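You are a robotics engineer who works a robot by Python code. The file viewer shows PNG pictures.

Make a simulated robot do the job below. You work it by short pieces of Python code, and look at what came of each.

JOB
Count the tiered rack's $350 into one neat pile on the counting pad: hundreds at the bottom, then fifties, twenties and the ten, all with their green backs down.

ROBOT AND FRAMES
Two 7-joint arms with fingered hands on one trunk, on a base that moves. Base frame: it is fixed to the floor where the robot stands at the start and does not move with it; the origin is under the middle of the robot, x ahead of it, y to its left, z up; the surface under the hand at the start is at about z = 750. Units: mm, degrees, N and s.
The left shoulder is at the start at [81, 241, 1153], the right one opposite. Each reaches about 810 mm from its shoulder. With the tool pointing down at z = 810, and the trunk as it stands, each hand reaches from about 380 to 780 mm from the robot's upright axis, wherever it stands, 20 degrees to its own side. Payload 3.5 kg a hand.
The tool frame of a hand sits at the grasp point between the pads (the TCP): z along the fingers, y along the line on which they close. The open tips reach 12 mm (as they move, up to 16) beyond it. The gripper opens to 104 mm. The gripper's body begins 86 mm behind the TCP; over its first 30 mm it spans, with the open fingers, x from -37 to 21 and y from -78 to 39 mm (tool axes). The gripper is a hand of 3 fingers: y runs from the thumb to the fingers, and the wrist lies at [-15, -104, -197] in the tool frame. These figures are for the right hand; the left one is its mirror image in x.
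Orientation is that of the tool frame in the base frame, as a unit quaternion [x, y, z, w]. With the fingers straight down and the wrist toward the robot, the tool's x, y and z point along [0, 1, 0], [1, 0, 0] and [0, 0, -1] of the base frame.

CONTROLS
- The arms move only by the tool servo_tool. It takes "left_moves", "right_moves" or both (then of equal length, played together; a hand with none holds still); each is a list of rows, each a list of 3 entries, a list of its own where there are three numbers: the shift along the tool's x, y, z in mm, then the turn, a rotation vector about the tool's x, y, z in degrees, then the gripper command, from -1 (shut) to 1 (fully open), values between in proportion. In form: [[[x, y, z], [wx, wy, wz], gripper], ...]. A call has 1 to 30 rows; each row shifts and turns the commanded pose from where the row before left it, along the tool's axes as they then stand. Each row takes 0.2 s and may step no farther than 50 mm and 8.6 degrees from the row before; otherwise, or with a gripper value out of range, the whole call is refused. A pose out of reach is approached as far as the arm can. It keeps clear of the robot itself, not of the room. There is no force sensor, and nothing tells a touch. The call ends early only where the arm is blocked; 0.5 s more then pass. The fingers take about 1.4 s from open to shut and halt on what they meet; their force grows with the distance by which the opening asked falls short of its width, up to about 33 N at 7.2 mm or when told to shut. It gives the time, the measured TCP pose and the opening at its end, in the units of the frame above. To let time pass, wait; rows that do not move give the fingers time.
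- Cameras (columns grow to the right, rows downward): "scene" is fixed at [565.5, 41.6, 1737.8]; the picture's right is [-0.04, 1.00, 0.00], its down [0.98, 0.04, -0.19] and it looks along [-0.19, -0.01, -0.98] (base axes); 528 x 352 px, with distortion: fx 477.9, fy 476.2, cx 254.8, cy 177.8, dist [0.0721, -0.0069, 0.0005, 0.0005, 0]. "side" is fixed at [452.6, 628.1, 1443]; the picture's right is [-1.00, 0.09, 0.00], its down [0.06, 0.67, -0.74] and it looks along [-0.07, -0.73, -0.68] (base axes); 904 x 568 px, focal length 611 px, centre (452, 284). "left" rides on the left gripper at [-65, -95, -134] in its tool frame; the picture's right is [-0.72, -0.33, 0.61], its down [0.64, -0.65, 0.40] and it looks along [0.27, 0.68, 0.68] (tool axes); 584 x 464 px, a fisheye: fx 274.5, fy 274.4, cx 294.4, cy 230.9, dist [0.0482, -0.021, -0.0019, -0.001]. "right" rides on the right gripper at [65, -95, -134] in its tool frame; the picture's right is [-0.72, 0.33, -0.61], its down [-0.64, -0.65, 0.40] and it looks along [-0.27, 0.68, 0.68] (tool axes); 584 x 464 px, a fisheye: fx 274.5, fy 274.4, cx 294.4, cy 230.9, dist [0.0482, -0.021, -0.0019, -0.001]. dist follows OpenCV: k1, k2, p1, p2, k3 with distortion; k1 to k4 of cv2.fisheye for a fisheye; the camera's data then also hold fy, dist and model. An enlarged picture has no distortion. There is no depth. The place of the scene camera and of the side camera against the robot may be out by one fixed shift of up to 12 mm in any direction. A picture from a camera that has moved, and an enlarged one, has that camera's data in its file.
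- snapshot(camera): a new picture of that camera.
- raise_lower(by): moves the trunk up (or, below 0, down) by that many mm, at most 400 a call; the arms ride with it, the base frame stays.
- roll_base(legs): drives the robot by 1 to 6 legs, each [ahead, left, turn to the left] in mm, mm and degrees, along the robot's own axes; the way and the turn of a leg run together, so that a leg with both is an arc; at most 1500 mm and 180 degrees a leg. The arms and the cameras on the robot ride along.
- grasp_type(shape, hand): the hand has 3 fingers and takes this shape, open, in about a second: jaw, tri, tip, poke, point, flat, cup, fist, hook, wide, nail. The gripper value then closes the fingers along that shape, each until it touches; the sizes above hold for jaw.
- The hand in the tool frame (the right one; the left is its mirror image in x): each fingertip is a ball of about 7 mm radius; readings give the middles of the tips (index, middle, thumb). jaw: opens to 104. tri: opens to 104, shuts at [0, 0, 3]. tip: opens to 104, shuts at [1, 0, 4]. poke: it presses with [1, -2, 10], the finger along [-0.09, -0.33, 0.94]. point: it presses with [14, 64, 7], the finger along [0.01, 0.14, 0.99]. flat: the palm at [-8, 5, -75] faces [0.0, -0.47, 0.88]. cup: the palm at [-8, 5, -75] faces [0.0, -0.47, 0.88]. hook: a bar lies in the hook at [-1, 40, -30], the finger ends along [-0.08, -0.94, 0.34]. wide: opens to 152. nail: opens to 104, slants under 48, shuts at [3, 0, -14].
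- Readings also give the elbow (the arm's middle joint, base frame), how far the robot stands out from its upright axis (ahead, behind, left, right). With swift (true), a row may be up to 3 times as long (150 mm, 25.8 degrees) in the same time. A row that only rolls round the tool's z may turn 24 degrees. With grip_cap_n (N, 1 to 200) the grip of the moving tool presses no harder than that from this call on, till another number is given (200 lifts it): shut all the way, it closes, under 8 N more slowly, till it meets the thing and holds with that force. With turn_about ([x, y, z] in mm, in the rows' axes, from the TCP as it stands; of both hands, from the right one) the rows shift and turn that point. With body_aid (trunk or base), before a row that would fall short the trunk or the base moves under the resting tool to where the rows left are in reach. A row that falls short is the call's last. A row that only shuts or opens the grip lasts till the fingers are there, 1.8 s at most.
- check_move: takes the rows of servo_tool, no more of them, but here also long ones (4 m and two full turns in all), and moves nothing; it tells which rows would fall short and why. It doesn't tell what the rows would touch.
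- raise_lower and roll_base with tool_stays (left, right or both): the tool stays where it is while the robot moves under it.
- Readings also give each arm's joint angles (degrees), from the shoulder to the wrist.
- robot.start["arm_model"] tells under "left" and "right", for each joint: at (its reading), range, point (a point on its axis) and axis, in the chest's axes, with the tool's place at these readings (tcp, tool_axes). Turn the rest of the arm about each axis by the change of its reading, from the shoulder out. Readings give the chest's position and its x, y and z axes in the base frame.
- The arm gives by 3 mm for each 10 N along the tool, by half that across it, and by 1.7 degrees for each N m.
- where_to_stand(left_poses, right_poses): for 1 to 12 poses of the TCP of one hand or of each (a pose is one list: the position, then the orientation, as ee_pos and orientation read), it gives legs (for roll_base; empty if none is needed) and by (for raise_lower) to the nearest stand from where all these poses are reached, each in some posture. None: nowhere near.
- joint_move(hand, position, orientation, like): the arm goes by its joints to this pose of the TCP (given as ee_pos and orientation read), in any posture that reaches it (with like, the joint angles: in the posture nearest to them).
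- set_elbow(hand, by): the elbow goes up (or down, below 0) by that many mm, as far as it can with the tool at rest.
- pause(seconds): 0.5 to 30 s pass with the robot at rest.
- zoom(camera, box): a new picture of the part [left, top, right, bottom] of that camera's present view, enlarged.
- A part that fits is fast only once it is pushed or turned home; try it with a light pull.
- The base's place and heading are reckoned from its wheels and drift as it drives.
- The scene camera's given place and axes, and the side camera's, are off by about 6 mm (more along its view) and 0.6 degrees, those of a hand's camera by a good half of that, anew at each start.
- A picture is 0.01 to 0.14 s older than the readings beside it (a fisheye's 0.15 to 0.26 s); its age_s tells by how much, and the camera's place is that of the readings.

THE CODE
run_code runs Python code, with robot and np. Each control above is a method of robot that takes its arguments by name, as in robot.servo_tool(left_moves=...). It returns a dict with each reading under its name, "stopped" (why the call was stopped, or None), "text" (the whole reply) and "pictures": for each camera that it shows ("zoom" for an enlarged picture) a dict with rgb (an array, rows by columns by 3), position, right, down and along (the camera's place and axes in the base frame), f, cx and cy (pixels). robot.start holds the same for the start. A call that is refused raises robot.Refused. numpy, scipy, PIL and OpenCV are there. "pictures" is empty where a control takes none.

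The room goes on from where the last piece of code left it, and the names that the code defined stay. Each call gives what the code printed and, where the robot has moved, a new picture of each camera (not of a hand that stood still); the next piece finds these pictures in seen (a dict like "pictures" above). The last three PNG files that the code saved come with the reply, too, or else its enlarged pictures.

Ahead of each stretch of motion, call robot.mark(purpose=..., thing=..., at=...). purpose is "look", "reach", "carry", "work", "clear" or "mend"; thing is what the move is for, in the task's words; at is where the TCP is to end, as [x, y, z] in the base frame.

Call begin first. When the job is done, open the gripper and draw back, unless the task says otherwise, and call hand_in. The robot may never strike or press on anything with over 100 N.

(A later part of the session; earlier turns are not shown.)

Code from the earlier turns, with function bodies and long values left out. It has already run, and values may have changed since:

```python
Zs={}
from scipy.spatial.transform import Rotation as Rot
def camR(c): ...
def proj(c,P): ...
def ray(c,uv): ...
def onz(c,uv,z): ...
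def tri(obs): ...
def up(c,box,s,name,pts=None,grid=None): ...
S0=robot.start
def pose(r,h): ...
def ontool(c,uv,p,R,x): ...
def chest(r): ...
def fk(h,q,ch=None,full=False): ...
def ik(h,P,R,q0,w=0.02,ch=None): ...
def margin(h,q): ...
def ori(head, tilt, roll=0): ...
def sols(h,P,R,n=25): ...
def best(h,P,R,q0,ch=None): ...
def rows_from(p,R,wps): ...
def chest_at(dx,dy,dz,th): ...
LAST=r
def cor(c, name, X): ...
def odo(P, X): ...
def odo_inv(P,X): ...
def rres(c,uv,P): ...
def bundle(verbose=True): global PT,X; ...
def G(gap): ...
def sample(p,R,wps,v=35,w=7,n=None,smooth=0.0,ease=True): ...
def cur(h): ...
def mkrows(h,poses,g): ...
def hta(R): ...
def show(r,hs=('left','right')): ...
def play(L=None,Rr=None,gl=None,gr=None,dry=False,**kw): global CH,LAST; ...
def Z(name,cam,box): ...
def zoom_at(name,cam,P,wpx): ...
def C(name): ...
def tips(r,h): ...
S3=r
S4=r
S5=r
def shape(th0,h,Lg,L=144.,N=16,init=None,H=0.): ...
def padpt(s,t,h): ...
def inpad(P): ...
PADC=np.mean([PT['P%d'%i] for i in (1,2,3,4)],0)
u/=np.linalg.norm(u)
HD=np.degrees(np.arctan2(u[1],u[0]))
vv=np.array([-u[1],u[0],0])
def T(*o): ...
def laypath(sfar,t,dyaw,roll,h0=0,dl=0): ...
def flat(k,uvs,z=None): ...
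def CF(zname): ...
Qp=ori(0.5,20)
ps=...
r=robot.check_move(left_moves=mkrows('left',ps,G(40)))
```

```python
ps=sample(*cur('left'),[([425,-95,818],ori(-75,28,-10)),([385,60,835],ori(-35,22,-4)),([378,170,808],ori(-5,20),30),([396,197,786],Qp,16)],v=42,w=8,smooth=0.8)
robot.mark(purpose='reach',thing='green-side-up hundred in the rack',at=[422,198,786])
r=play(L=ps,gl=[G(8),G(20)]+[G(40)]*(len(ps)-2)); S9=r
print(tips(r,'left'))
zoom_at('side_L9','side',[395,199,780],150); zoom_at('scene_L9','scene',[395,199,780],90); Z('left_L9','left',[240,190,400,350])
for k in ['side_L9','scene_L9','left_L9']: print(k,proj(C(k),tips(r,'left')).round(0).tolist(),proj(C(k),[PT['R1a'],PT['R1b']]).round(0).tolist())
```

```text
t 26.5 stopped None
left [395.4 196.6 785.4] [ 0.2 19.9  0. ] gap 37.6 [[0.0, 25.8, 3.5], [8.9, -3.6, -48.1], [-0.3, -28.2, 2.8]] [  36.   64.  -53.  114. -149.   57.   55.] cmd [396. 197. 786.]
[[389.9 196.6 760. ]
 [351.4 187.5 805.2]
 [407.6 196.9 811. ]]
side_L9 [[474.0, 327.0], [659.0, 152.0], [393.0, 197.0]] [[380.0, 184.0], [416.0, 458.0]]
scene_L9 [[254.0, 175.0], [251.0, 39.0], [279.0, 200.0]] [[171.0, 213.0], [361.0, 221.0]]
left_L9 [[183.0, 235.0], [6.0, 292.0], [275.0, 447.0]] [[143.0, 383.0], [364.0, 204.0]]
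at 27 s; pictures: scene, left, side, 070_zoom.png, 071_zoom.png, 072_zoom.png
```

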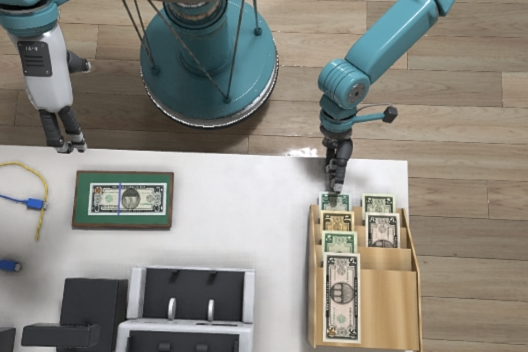

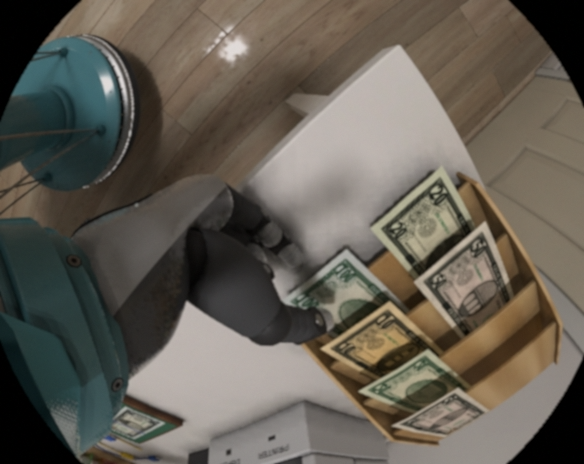

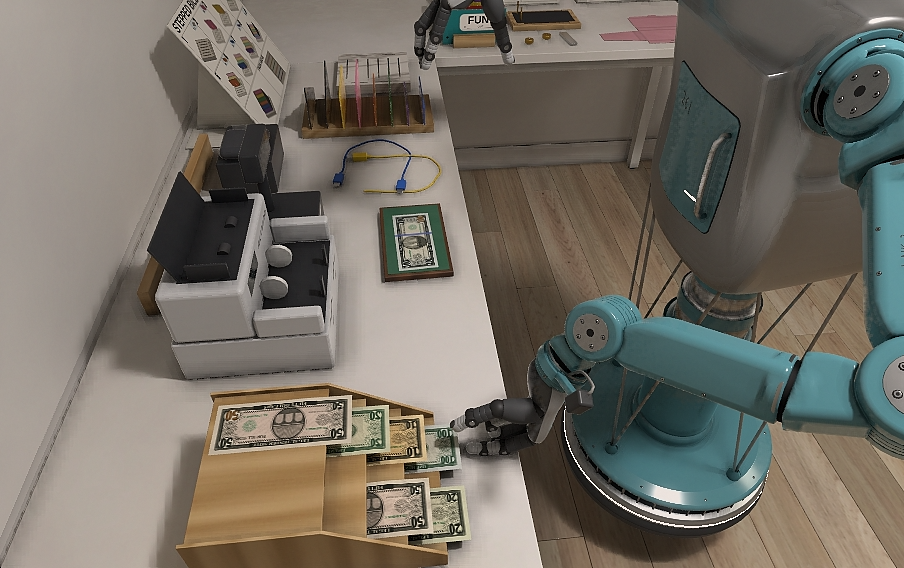

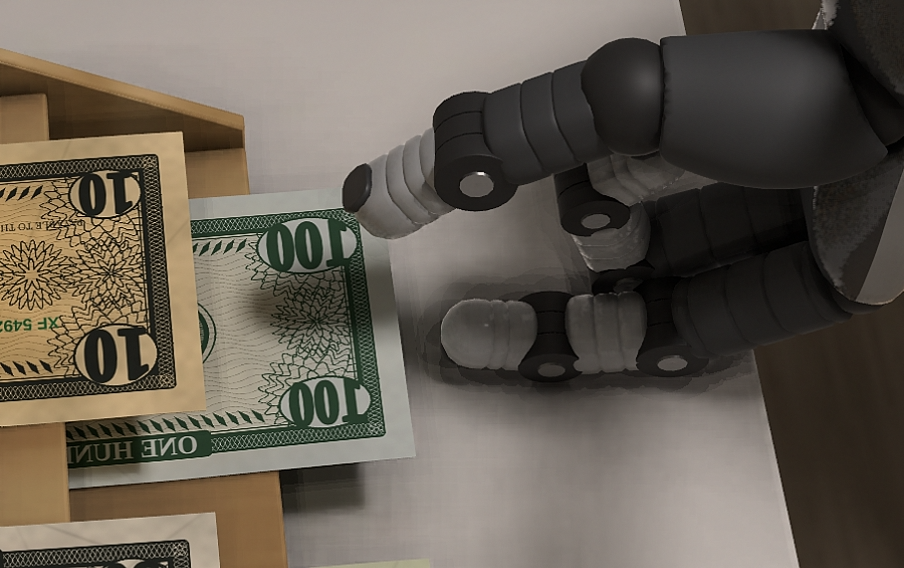

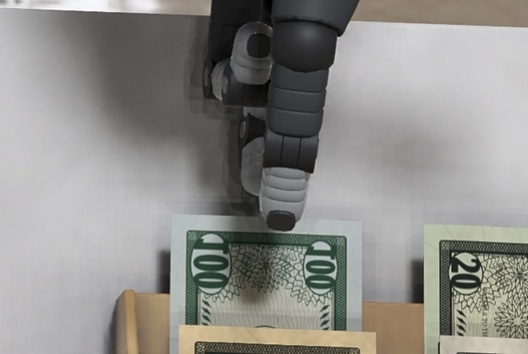

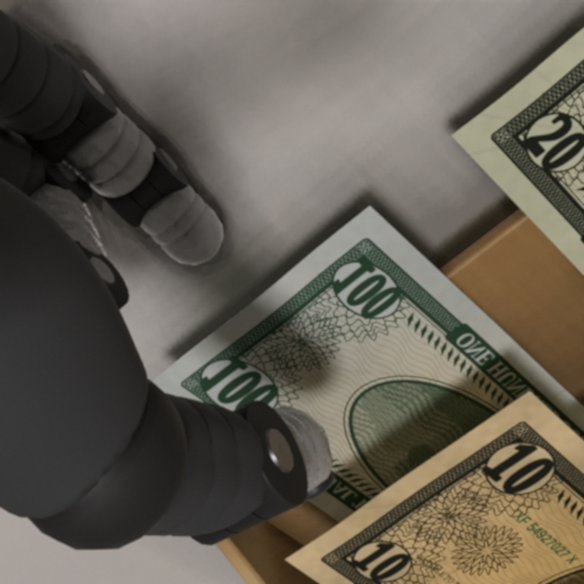

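```python
def TB(*o):
    P,e=tri([(C(k),uv) for k,uv in o]); return P,np.round(e,1)
print('idx',TB(('side_L9',(476,334)),('scene_L9',(261,176)),('left_L9',(191,236))))
print('idx',TB(('side_L9',(476,334)),('scene_L9',(261,176))))
print('th',TB(('side_L9',(387,201)),('scene_L9',(283,203))))
print('R1b',TB(('side_L9',(415,457)),('scene_L9',(361,221)),('left_L9',(370,205))))
print('S3 idx',TB(('side_L3',(441,336)),('scene_L3',(274,193))),tips(S3,'left')[0])
```

```text
idx (array([390.2, 198.7, 761.4]), array([0.6, 0.3, 0.5]))
idx (array([390. , 198.8, 760.6]), array([0.4, 0.4]))
th (array([408.8, 198.2, 811.6]), array([0.3, 0.3]))
R1b (array([406.8, 232.7, 771.4]), array([0.2, 0.5, 0.7]))
S3 idx (array([473.3, 291.3, 813.7]), array([0., 0.])) [474.2 290.1 812.4]
at 27 s; pictures: none, as the robot has not moved
```

```python
ps=[(np.array([403,197.5,785.7]),Qp),(np.array([414,197.6,785.5]),Qp),(np.array([421.5,197.6,785.5]),Qp)]
ps+= [ps[-1],ps[-1]]
r=play(L=ps,gl=[G(40)]*4+[-1],grip_cap_n=8); S10=r
print(tips(r,'left'))
zoom_at('side_L10','side',[425,199,780],150); zoom_at('scene_L10','scene',[425,199,780],90)
for k in ['side_L10','scene_L10']: print(k,proj(C(k),tips(r,'left')).round(0).tolist())
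```

```text
t 29.3 stopped None
left [420.7 196.9 785. ] [ 0.3 20.   0.2] gap 0.1 [[-1.3, 5.6, 4.7], [8.9, -3.6, -48.1], [0.3, -8.4, 5.3]] [  39.   60.  -53.  108. -146.   58.   51.] cmd [421.5 197.6 785.5]
[[423.2 198.2 778.1]
 [376.8 187.8 804.8]
 [428.6 196.6 791.1]]
side_L10 [[463.0, 287.0], [682.0, 152.0], [436.0, 248.0]]
scene_L10 [[266.0, 178.0], [250.0, 30.0], [268.0, 188.0]]
at 30 s; pictures: scene, left, side, 075_zoom.png, 076_zoom.png
```

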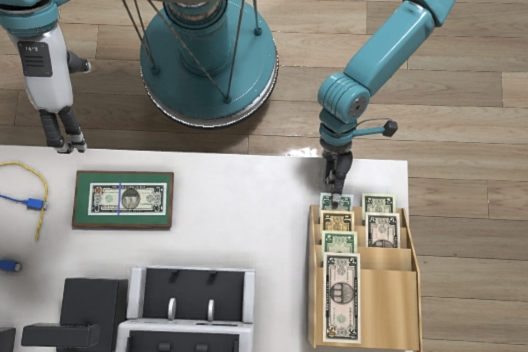

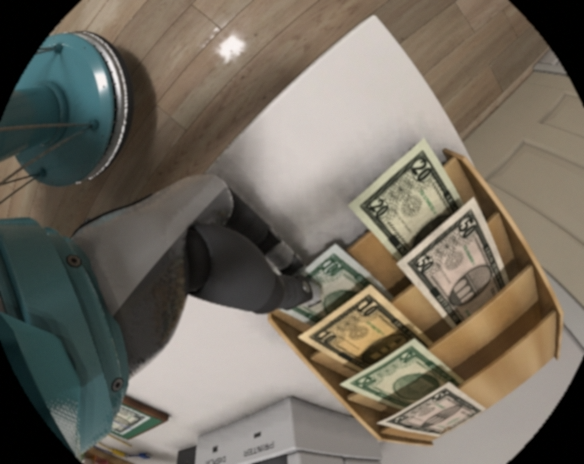

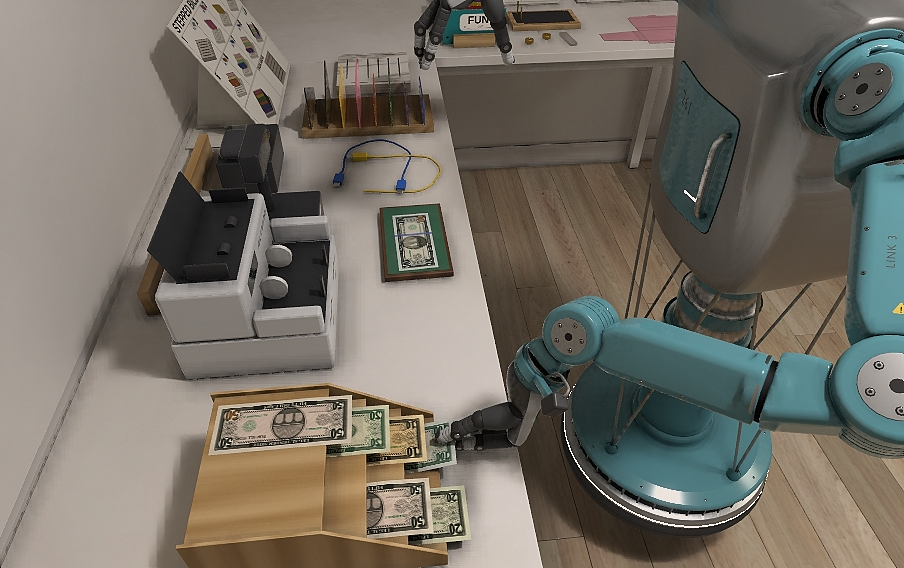

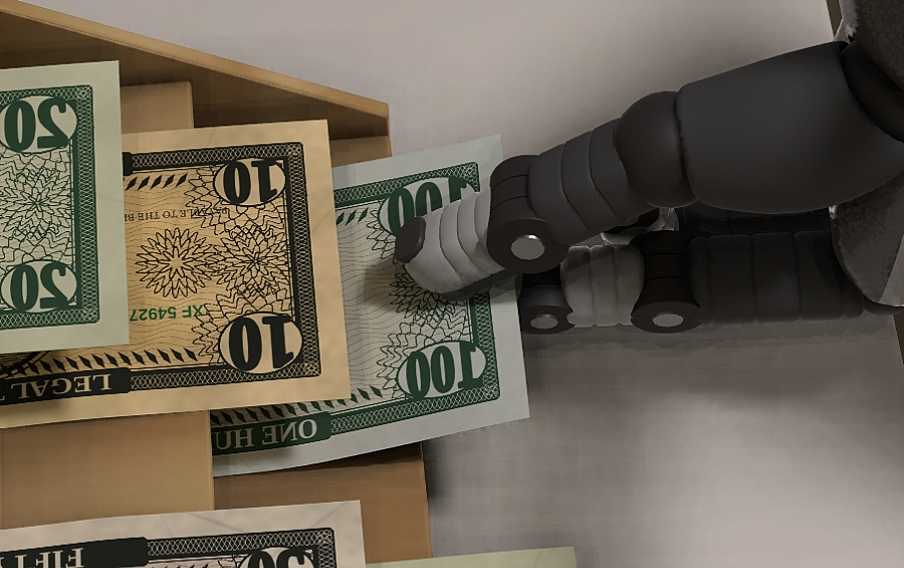

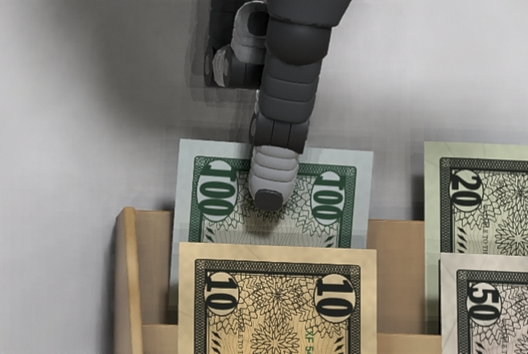

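```python
print(TB(('side_L10',(500,134)),('scene_L10',(179,139))),TB(('side_L10',(529,418)),('scene_L10',(373,151))))
HF=HD+180
for th0 in (55,62):
    th=None; out=[]
    for h in (145,135,125,115,105,95,85,70,55,40,30,22):
        th,x,z=shape(th0,h,73,init=th); out.append((h,int(x[-1].round()),int(z[-1].round()),int(np.degrees(th[-1]).round())))
    print(th0,out)
hov=padpt(77-52-3,0,152)
wp=[([388,198,800],ori(0.5,21,-2),18),([358,198,824],ori(0.5,25,-5),22),([346,196,868],ori(2,34,-8),28),([352,170,915],ori(12,50,-8)),([380,70,928],ori(42,78,-8)),([412,-80,925],ori(76,110,-8)),(hov-30*u+[0,0,3],ori(HF,126,-8)),(hov,ori(HF,128,-8),18)]
ps=sample(*cur('left'),wp,v=42,w=8,smooth=0.7)
SPH=[((0,31,-82),14),((15,35,-35),10),((5,5,-115),22),((5,-25,-135),26),((15,-71,-153),46),((15,-104,-197),52),((-65,-95,-134),26)]
def clear_R(ps):
    rt=tips(LAST,'right'); m=[]
    for P,Qq in ps: m.append(min(np.linalg.norm(P+Qq.apply(c)-t)-rr-9 for c,rr in SPH for t in rt))
    return np.round(m)
print(len(ps),clear_R(ps))
r=robot.check_move(left_moves=mkrows('left',ps,-1)); print(r['text'])
```

```text
(array([412.3, 166.8, 786.3]), array([0., 0.])) (array([413.1, 233.6, 784.6]), array([0., 0.]))
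55 [(145, 45, -136, 77), (135, 48, -135, 74), (125, 71, -125, 59), (115, 86, -115, 47), (105, 97, -105, 37), (95, 106, -95, 28), (85, 112, -85, 21), (70, 120, -70, 10), (55, 126, -55, 1), (40, 131, -40, 0), (30, 135, -30, 0), (22, 137, -22, 0)]
62 [(145, 36, -139, 79), (135, 49, -135, 71), (125, 71, -125, 55), (115, 85, -115, 44), (105, 95, -105, 34), (95, 104, -95, 26), (85, 110, -85, 18), (70, 118, -70, 7), (55, 124, -55, 0), (40, 130, -40, 0), (30, 134, -30, 0), (22, 136, -22, 0)]
25 [358. 358. 358. 357. 352. 342. 329. 316. 304. 289. 273. 259. 241. 221. 202. 182. 162. 144. 125. 103.  82.  69.  60.  56.  56.]
every row is in reach
left fingertips at the last pose, as now bent (base frame): [[440.0, -265.0, 918.0], [447.0, -220.0, 956.0], [440.0, -254.0, 911.0]]
at 30 s; pictures: scene, side
```

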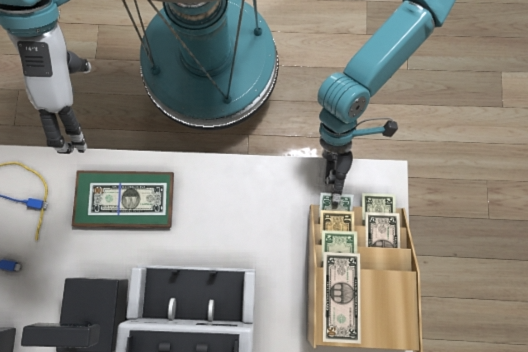

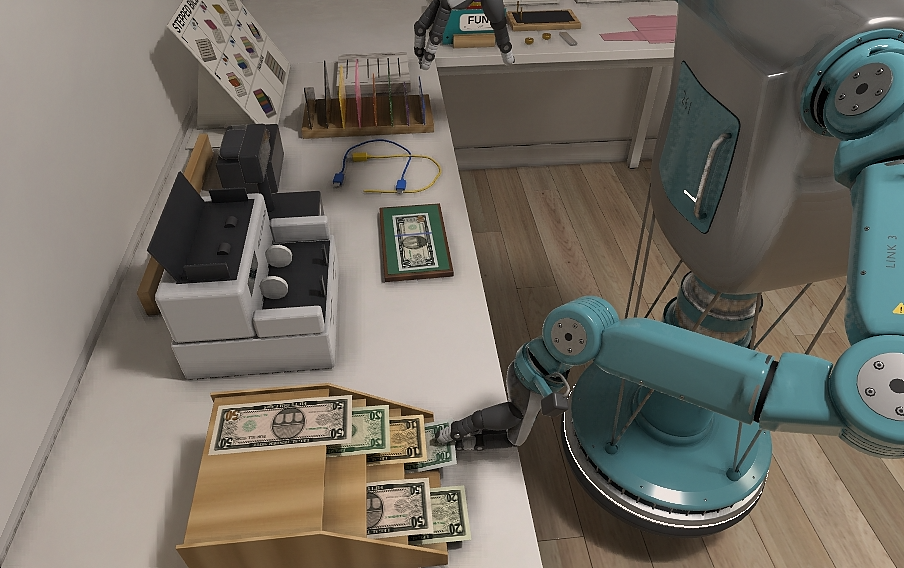

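```python
ext=[(padpt(-50,0,70),ori(HF,133,-8)),(padpt(-65,0,24),ori(HF,136,-8)),(padpt(-105,0,24),ori(HF,136,-8))]
r=robot.check_move(left_moves=mkrows('left',ps+ext,-1)); print(r['text'])
robot.mark(purpose='carry',thing='second hundred, turned green back down, to the pile',at=padpt(-62,0,24).tolist())
r=play(L=ps,gl=-1); S11=r
zoom_at('side_L11','side',PADC+[0,-30,70],200); zoom_at('scene_L11','scene',PADC+[0,-20,70],130); Z('right_L11','right',[160,215,310,365]); Z('left_L11','left',[250,190,450,390])
for k in ['side_L11','scene_L11','right_L11']: print(k,proj(C(k),tips(r,'left')).round(0).tolist())
```

```text
every row is in reach
left fingertips at the last pose, as now bent (base frame): [[436.0, -138.0, 792.0], [443.0, -88.0, 822.0], [436.0, -128.0, 783.0]]
t 35.3 stopped None
left [ 438.1 -256.3  917. ] [-88.7  52.1 171.7] gap 0.1 [[-0.5, 5.1, 3.5], [9.5, -1.0, -59.4], [0.7, -5.8, 4.9]] [ 64.   8. -51.  63. -75.  50. 120.] cmd [ 439.8 -256.6  917.9]
side_L11 [[449.0, 105.0], [427.0, 59.0], [453.0, 135.0]]
scene_L11 [[184.0, 146.0], [253.0, 152.0], [209.0, 149.0]]
right_L11 [[415.0, 270.0], [396.0, 144.0], [389.0, 264.0]]
at 36 s; pictures: scene, left, side, 083_zoom.png, 084_zoom.png, 085_zoom.png
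```

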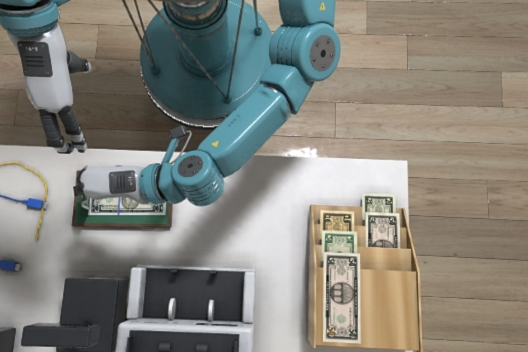

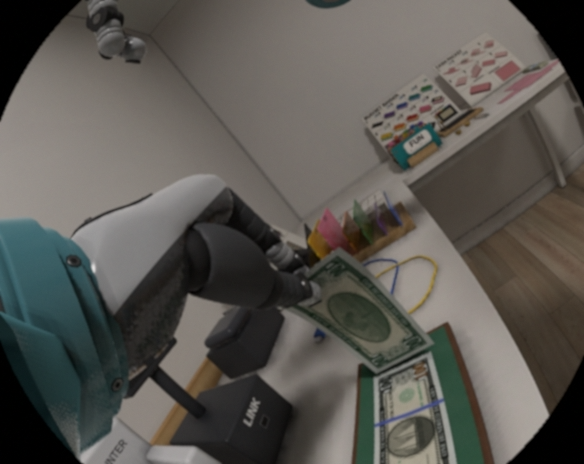

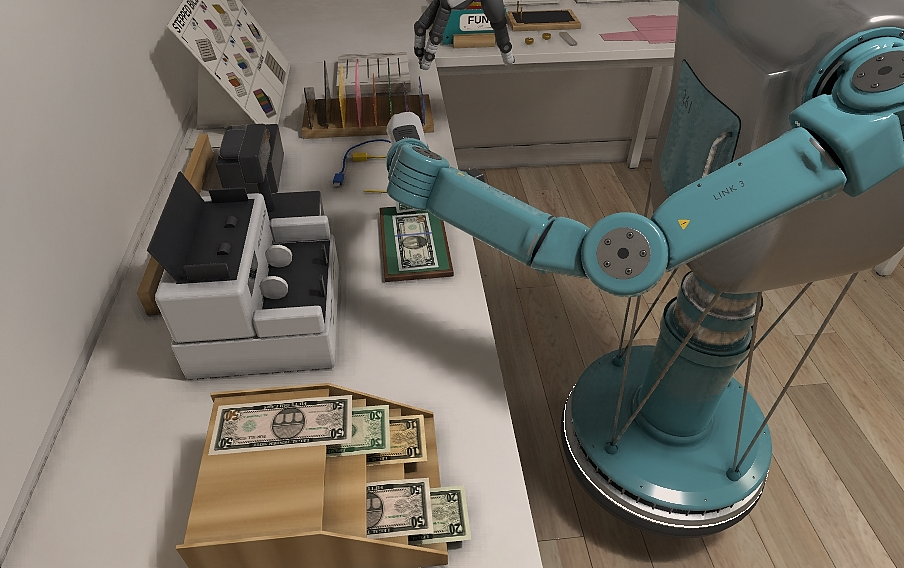

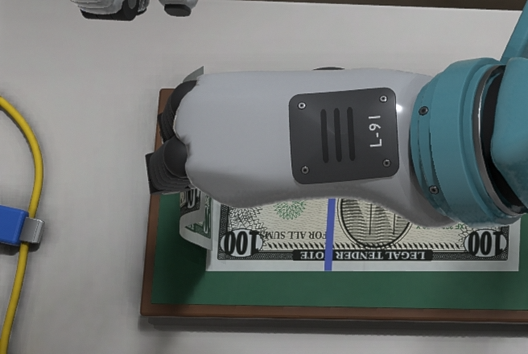

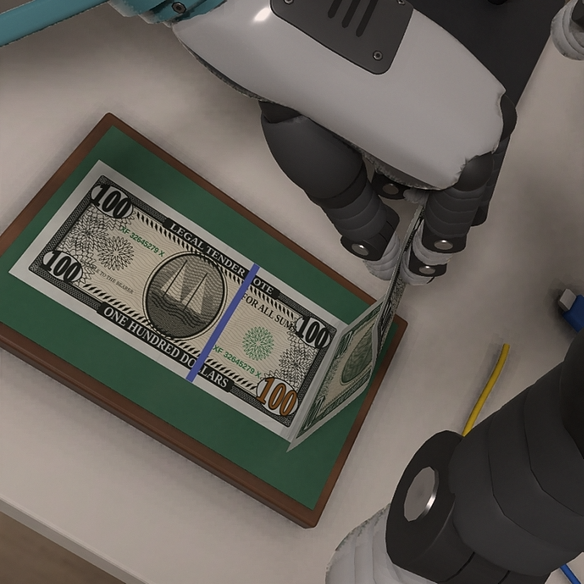

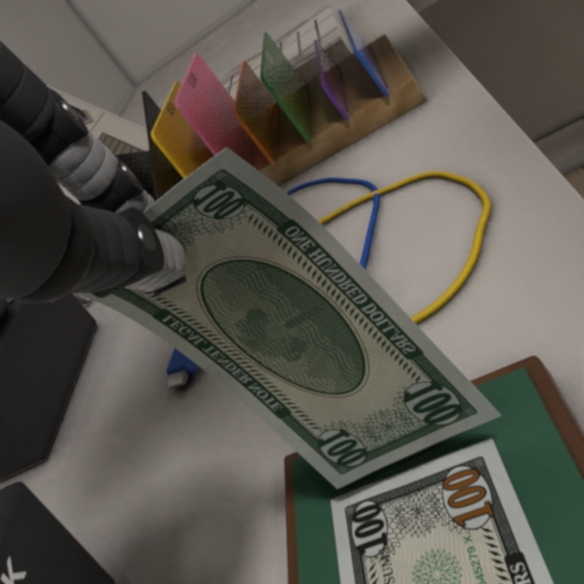

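```python
print('fa',T(('right_L11',(287,451)),('left_L11',(501,415))))
print('fb',T(('right_L11',(343,325)),('left_L11',(337,489))),T(('right_L11',(343,325)),('scene_L11',(213,250))))
print('na',T(('scene_L11',(202,66)),('left_L11',(226,148))),T(('scene_L11',(202,66)),('right_L11',(421,200))))
print('pile fa',T(('right_L11',(292,440)),('left_L11',(493,438))),'pile fb',T(('scene_L11',(206,270)),('left_L11',(331,499))))
print([inpad(t) for t in tips(S11,'left')])
Z('side_L11b','side',[370,185,450,235]); Z('right_L11b','right',[225,255,285,340])
```

```text
fa (array([ 61.6, -41.3,  16.7]), array([0.4, 0.4]))
fb (array([58.7, 24.6, 14.9]), array([1.3, 1.3])) (array([59.5, 26.5, 13.9]), array([0.4, 0.4]))
na (array([ 20.4, -35.4, 160.3]), array([0.8, 0.8])) (array([ -5.7, -21.1, 223.1]), array([2.8, 2.8]))
pile fa (array([ 65.1, -33. ,   5.8]), array([0.8, 0.8])) pile fb (array([67.9, 34.4,  0.9]), array([1., 1.]))
[array([ 27.9,  -1.5, 151.4]), array([-16.6,   7.8, 196.5]), array([ 20.1,  -1.8, 143.6])]
at 36 s; pictures: 087_zoom.png, 088_zoom.png
```

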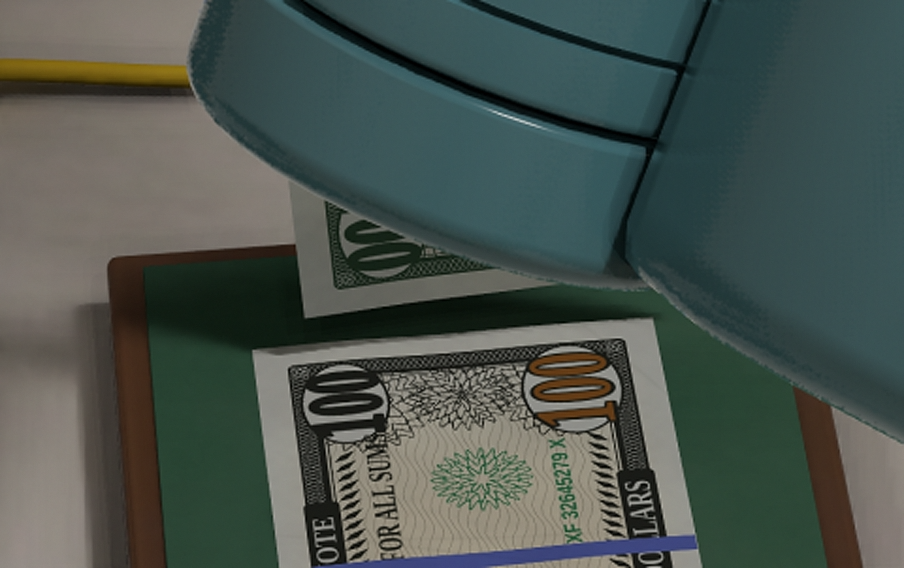

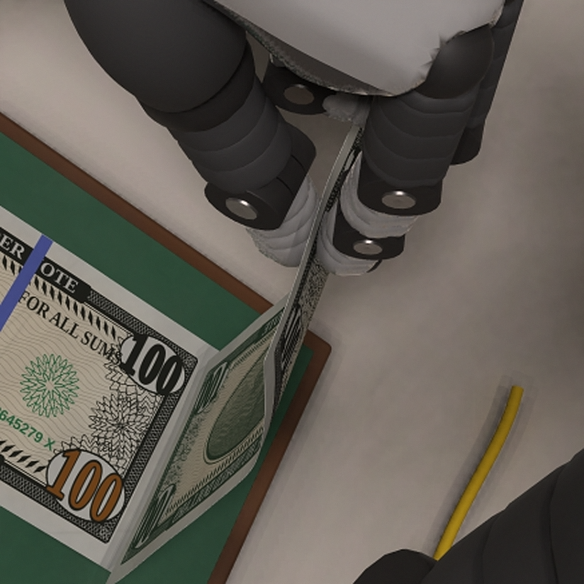

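```python
fb=T(('right_L11b',(217,353)),('side_L11b',(305,317)),('scene_L11',(213,250))); print(fb)
def padvec(a): return a[0]*u+a[1]*vv+np.array([0,0,a[2]])
def align(e,Qn,head,tilt,yaw=0.8):
    """tool offset that brings the note's edge e (pad axes) level and square to the pile"""
    e=padvec(e); e/=np.linalg.norm(e); tgt=Rot.from_euler('z',yaw,degrees=True).apply(vv)
    ax=np.cross(e,tgt); Rc=Rot.from_rotvec(ax/max(np.linalg.norm(ax),1e-9)*np.arccos(np.clip(e@tgt,-1,1)))
    return ori(head+yaw,tilt).inv()*Rc*Qn
Qoff=align([-0.045,1,-0.04],cur('left')[1],HF,128); print(np.degrees(Qoff.as_rotvec()))
# h (true), x, tilt, far-end s, t
FL=[(138,37,128,64,3.8),(133,49,128,64,3.8),(123,70,129,64,3.7),(113,84,130,64,3.6),(103,94,131,64,3.5),(83,108,132,65,3.2),(68,116,133,67,3),(53,122.5,134,70,2.8),(38,129,135,73,2.5),(22,134,136,75,2.3)]
w=[]
for h,x,tl,sf,t in FL:
    Qq=ori(HF+0.8,tl)*Qoff; w.append((padpt(sf-x,t,h-4.5)-Qq.apply([0,0,4.2]),Qq,14))
ps=sample(*cur('left'),w,smooth=0.3); print(len(ps))
r=play(L=ps,gl=-1); S12=r
zoom_at('scene_L12','scene',PADC,124); Z('right_L12','right',[160,235,290,365]); Z('left_L12','left',[230,170,430,370])
print([inpad(t) for t in tips(r,'left')])
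```

```text
(array([61. , 26.8, 12.1]), array([1.4, 0.8, 0.7]))
[ 0.   0.2 -4.6]
14
t 39.1 stopped None
left [ 439.2 -173.5  785.4] [-87.2  44.1 175.8] gap 0.1 [[-0.5, 5.1, 3.5], [9.5, -1.0, -59.4], [1.4, -6.8, 5.1]] [ 56.   4. -39.  30. -59.  68.  76.] cmd [ 439.6 -172.5  786.4]
[array([-55. ,   1.8,  20.7]), array([-105.1,   10.3,   59.6]), array([-62.2,   2.7,  11. ])]
at 39 s; pictures: scene, left, side, 090_zoom.png, 091_zoom.png, 092_zoom.png
```

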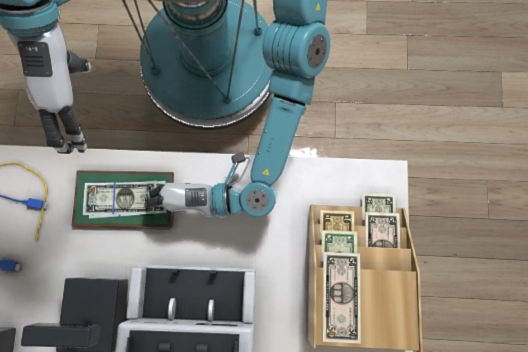

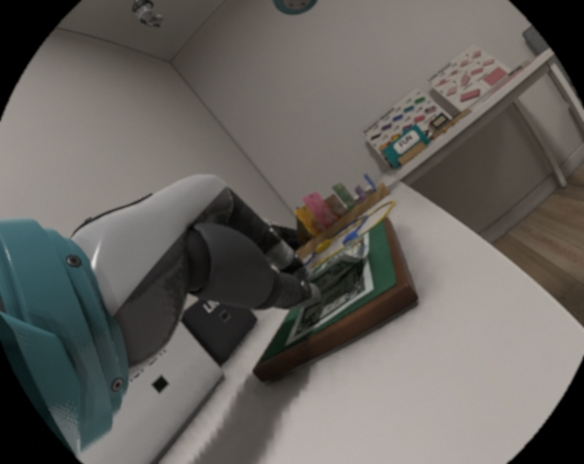

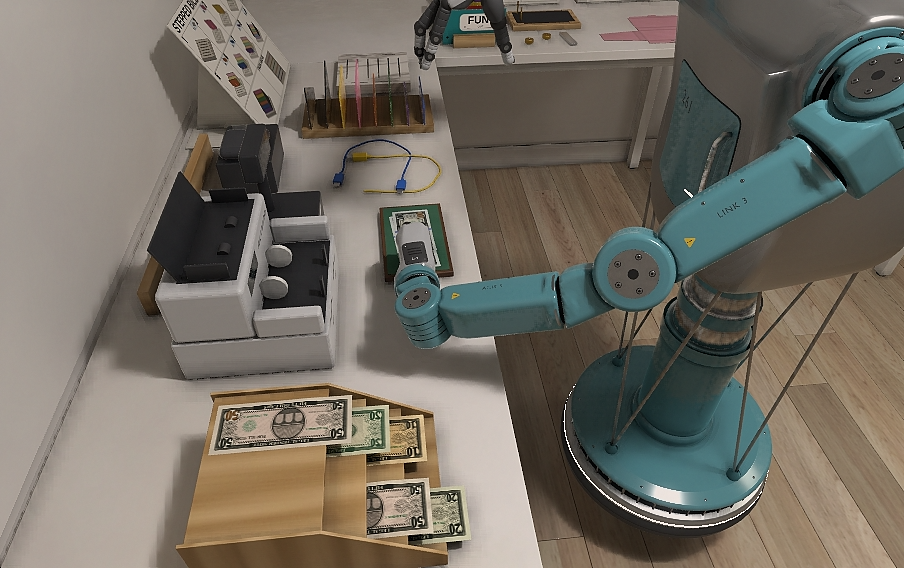

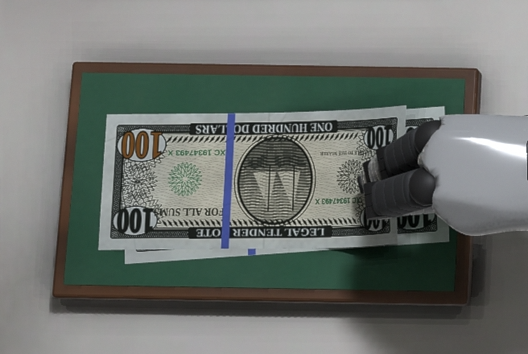

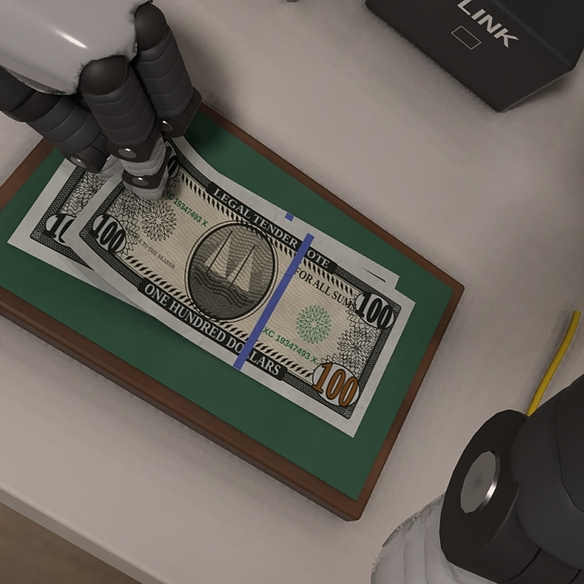

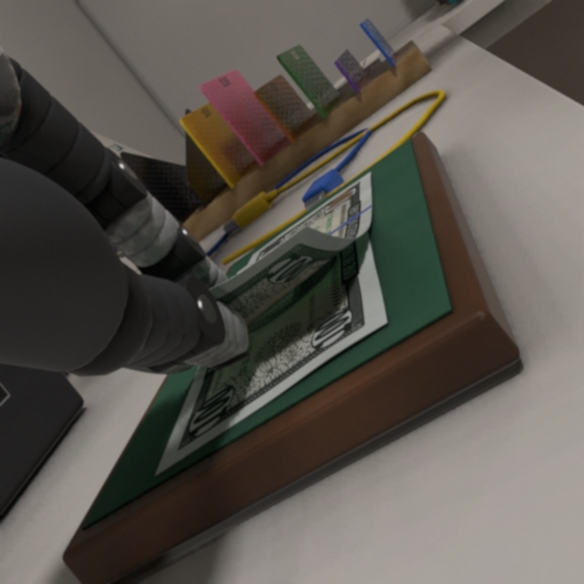

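```python
print('up fa',T(('scene_L12',(106,114)),('right_L12',(353,437))),'fb',T(('scene_L12',(98,250)),('right_L12',(415,303))))
print('up na',T(('scene_L12',(406,106)),('right_L12',(69,222))),T(('scene_L12',(406,106)),('left_L12',(303,228))))
print('low na',T(('scene_L12',(444,107)),('right_L12',(7,243)),('left_L12',(387,323))),'nb',T(('scene_L12',(449,241)),('left_L12',(156,474))),'fb',T(('scene_L12',(125,263)),('right_L12',(399,275))))
print('thumb pred',proj(C('left_L12'),tips(S12,'left')).round(0).tolist(),proj(C('right_L12'),tips(S12,'left')).round(0).tolist(),proj(C('scene_L12'),tips(S12,'left')).round(0).tolist())
Z('left_L12b','left',[275,240,385,350]); Z('right_L12b','right',[155,245,225,315]); Z('side_L12','side',[365,195,465,260])
print(proj(C('right_L12b'),tips(S12,'left')).round(0).tolist())
```

```text
up fa (array([ 80. , -31.3,  -1. ]), array([0.4, 0.4])) fb (array([78.8, 35. , -2.1]), array([0.2, 0.2]))
up na (array([-72.7, -31.3,  34.2]), array([0.3, 0.3])) (array([-70.5, -33.7,  23. ]), array([0.2, 0.2]))
low na (array([-83.9, -38.2,  -1.4]), array([0.5, 0.3, 0.7])) nb (array([-89.5,  27.4,  -1.4]), array([0.5, 0.5])) fb (array([64.6, 41.2, -0.4]), array([0.3, 0.3]))
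thumb pred [[211.0, 291.0], [8.0, 258.0], [225.0, 332.0]] [[151.0, 187.0], [83.0, 64.0], [129.0, 182.0]] [[370.0, 180.0], [460.0, 188.0], [389.0, 185.0]]
[[261.0, 285.0], [139.0, 63.0], [223.0, 276.0]]
at 39 s; pictures: 094_zoom.png, 095_zoom.png, 096_zoom.png
```

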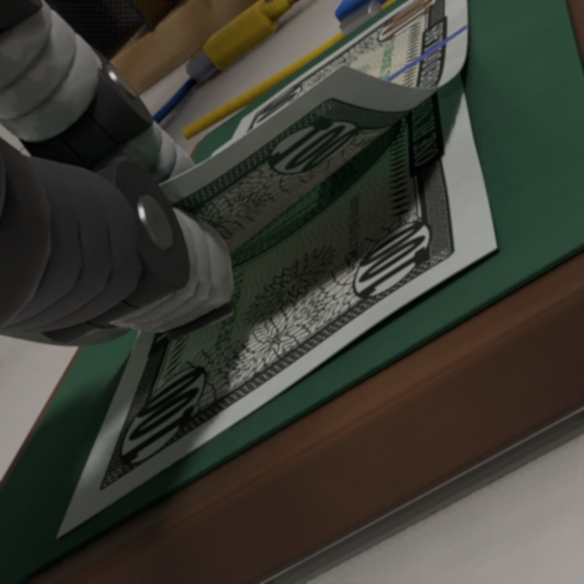

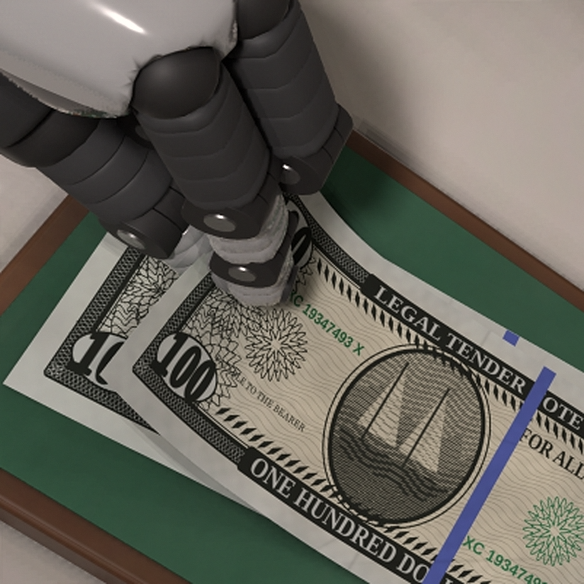

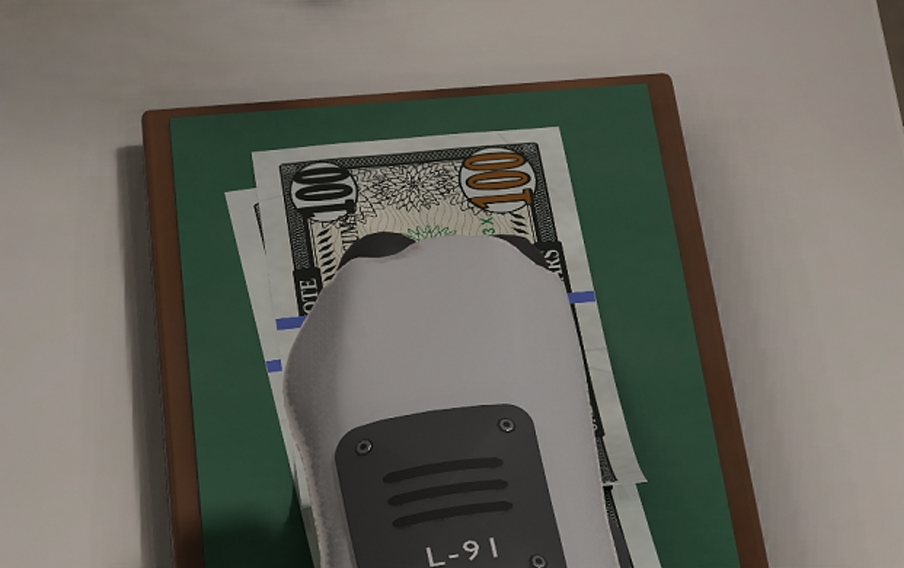

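```python
P,Qq=cur('left'); pin=P+Qq.apply([0,0,4.2])
Q2=Rot.from_euler('z',4.3,degrees=True)*Qq
P2=pin+padvec([-5,-3.3,5.5])-Q2.apply([0,0,4.2])
ps=sample(P,Qq,[(P2,Q2)],n=4)
r=play(L=ps,gl=-1); S13=r
zoom_at('scene_L13','scene',PADC,124); Z('right_L13','right',[160,235,290,365])
print([inpad(t) for t in tips(r,'left')])
```

```text
t 40.3 stopped None
left [ 436.8 -169.2  791.8] [-82.5  44.2 175.8] gap 0.1 [[-0.5, 5.1, 3.5], [9.5, -1.0, -59.4], [1.4, -6.8, 5.1]] [ 50.  10. -39.  47. -60.  59.  83.] cmd [ 436.  -167.6  791.9]
[array([-59.3,   0. ,  27.1]), array([-109.9,    4.4,   66. ]), array([-66.6,   0.3,  17.4])]
at 40 s; pictures: scene, left, side, 098_zoom.png, 099_zoom.png
```

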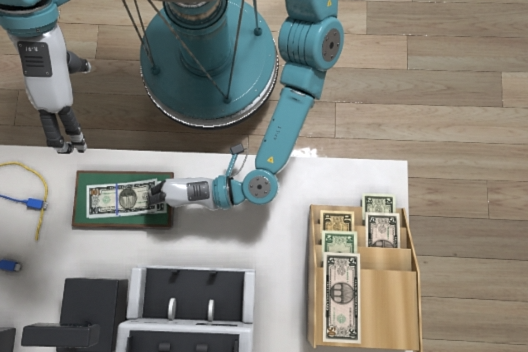

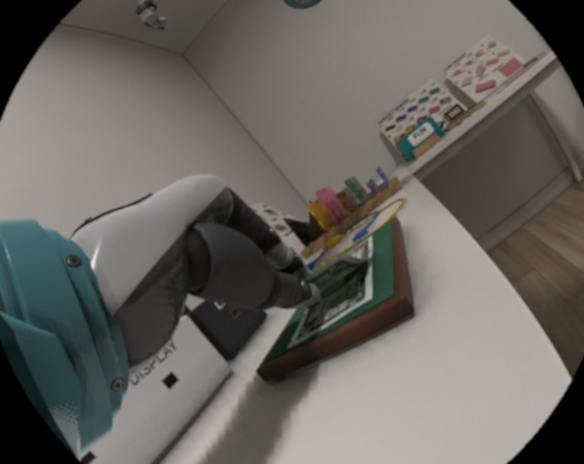

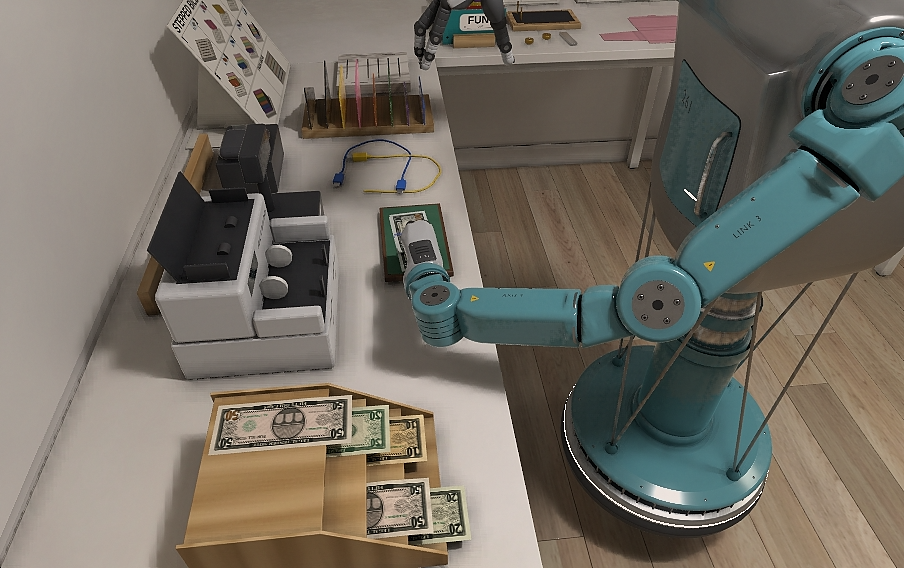

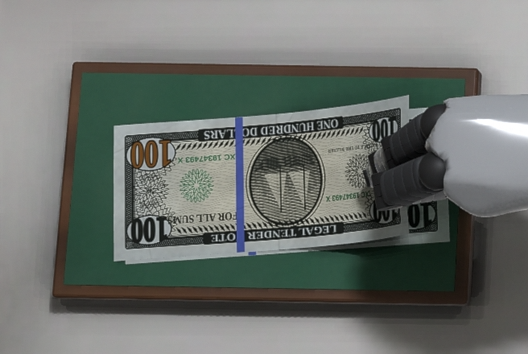

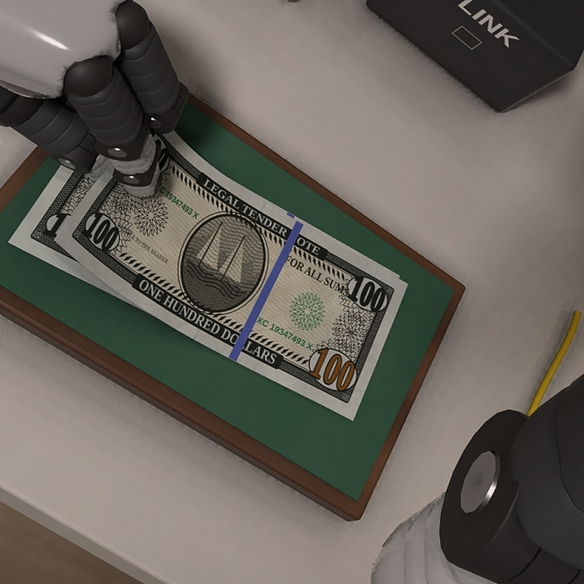

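```python
P,Qq=cur('left')
ax=Rot.from_euler('z',5,degrees=True).apply(u)
robot.mark(purpose='clear',thing='second hundred on the pile',at=(P-28*ax).tolist())
P1_=P+[0,0,-1.5]
r=play(L=[(P1_,Qq)]*3,gl=G(8)); S14=r
zoom_at('scene_L14','scene',PADC,124); Z('right_L14','right',[160,235,290,365]); Z('left_L14','left',[275,240,385,350])
print([inpad(t) for t in tips(r,'left')])
```

```text
t 41.3 stopped None
left [ 436.5 -168.   790.5] [-82.6  44.1 175.8] gap 9.9 [[-0.8, 11.8, 4.0], [9.3, -4.8, -47.5], [-0.1, -12.9, 2.3]] [ 50.  10. -39.  47. -60.  59.  83.] cmd [ 436.  -167.6  790.4]
[array([-55.6,   0.4,  30.3]), array([-105.2,    4.3,   53.7]), array([-73.8,  -2.5,  13.7])]
at 41 s; pictures: scene, left, side, 102_zoom.png, 103_zoom.png, 104_zoom.png
```

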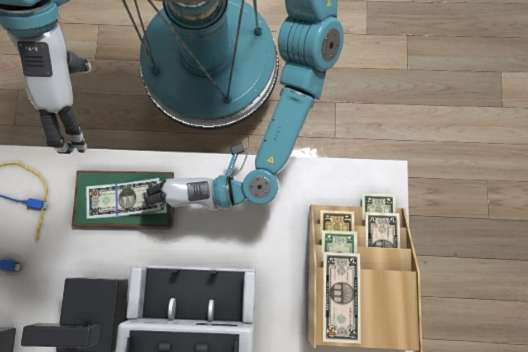

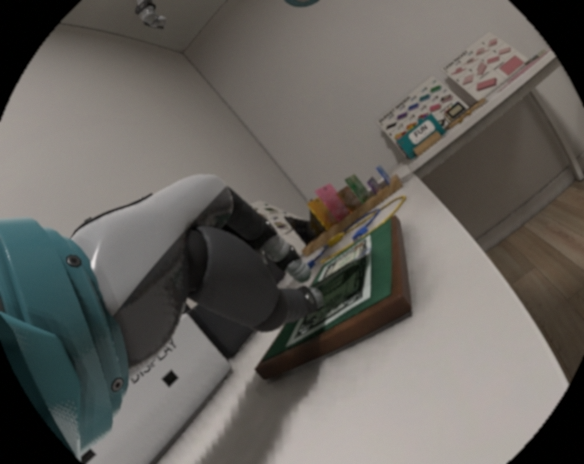

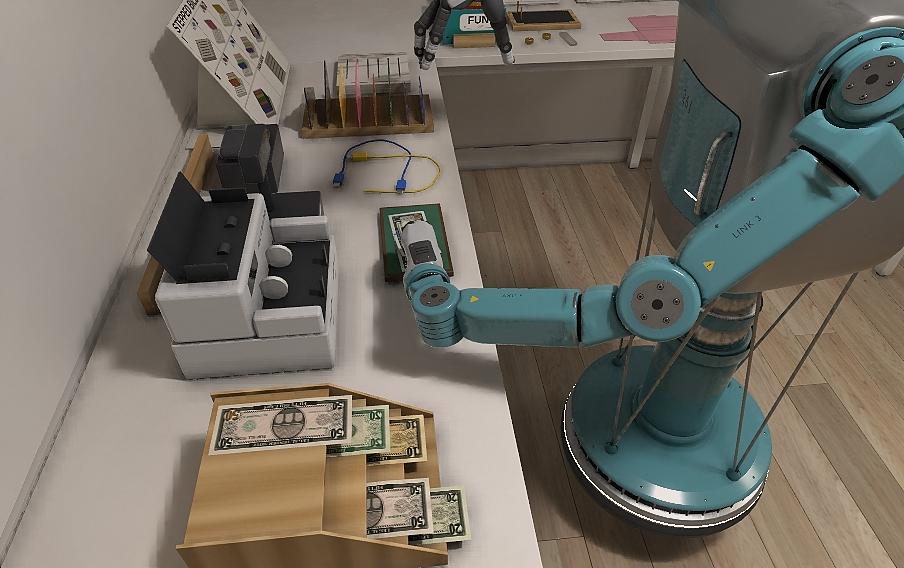

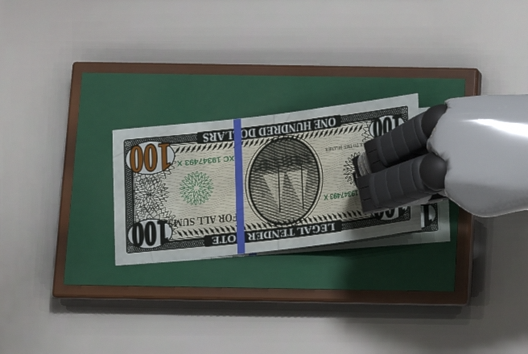

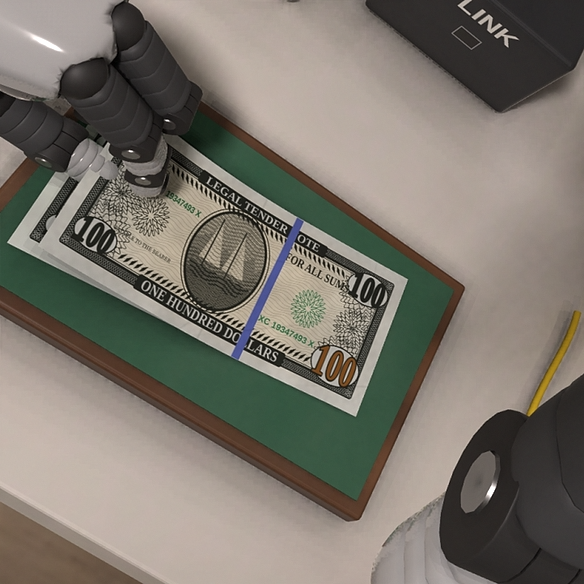

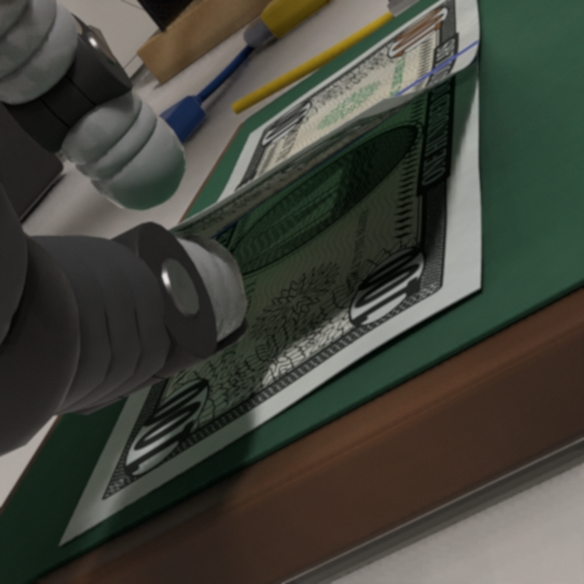

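```python
P,Qq=cur('left')
ps=[(P+padvec([-4,2,0]),Qq),(P+padvec([-13,2.5,0]),Qq)]
r=play(L=ps,gl=G(8)); S15=r
zoom_at('scene_L15','scene',PADC,124); Z('right_L15','right',[160,235,290,365]); Z('left_L15','left',[275,240,385,350])
print([inpad(t) for t in tips(r,'left')])
```

```text
t 42.0 stopped None
left [ 437.1 -155.3  791.1] [-82.6  44.1 175.8] gap 8.2 [[-0.8, 10.7, 4.1], [9.3, -4.8, -47.5], [-0.5, -12.0, 3.2]] [ 50.  11. -38.  47. -60.  61.  83.] cmd [ 438.1 -154.6  790.4]
[array([-68.9,   1.2,  30. ]), array([-117.9,    5.3,   54.3]), array([-85.1,  -1.8,  14.4])]
at 42 s; pictures: scene, left, side, 107_zoom.png, 108_zoom.png, 109_zoom.png
```

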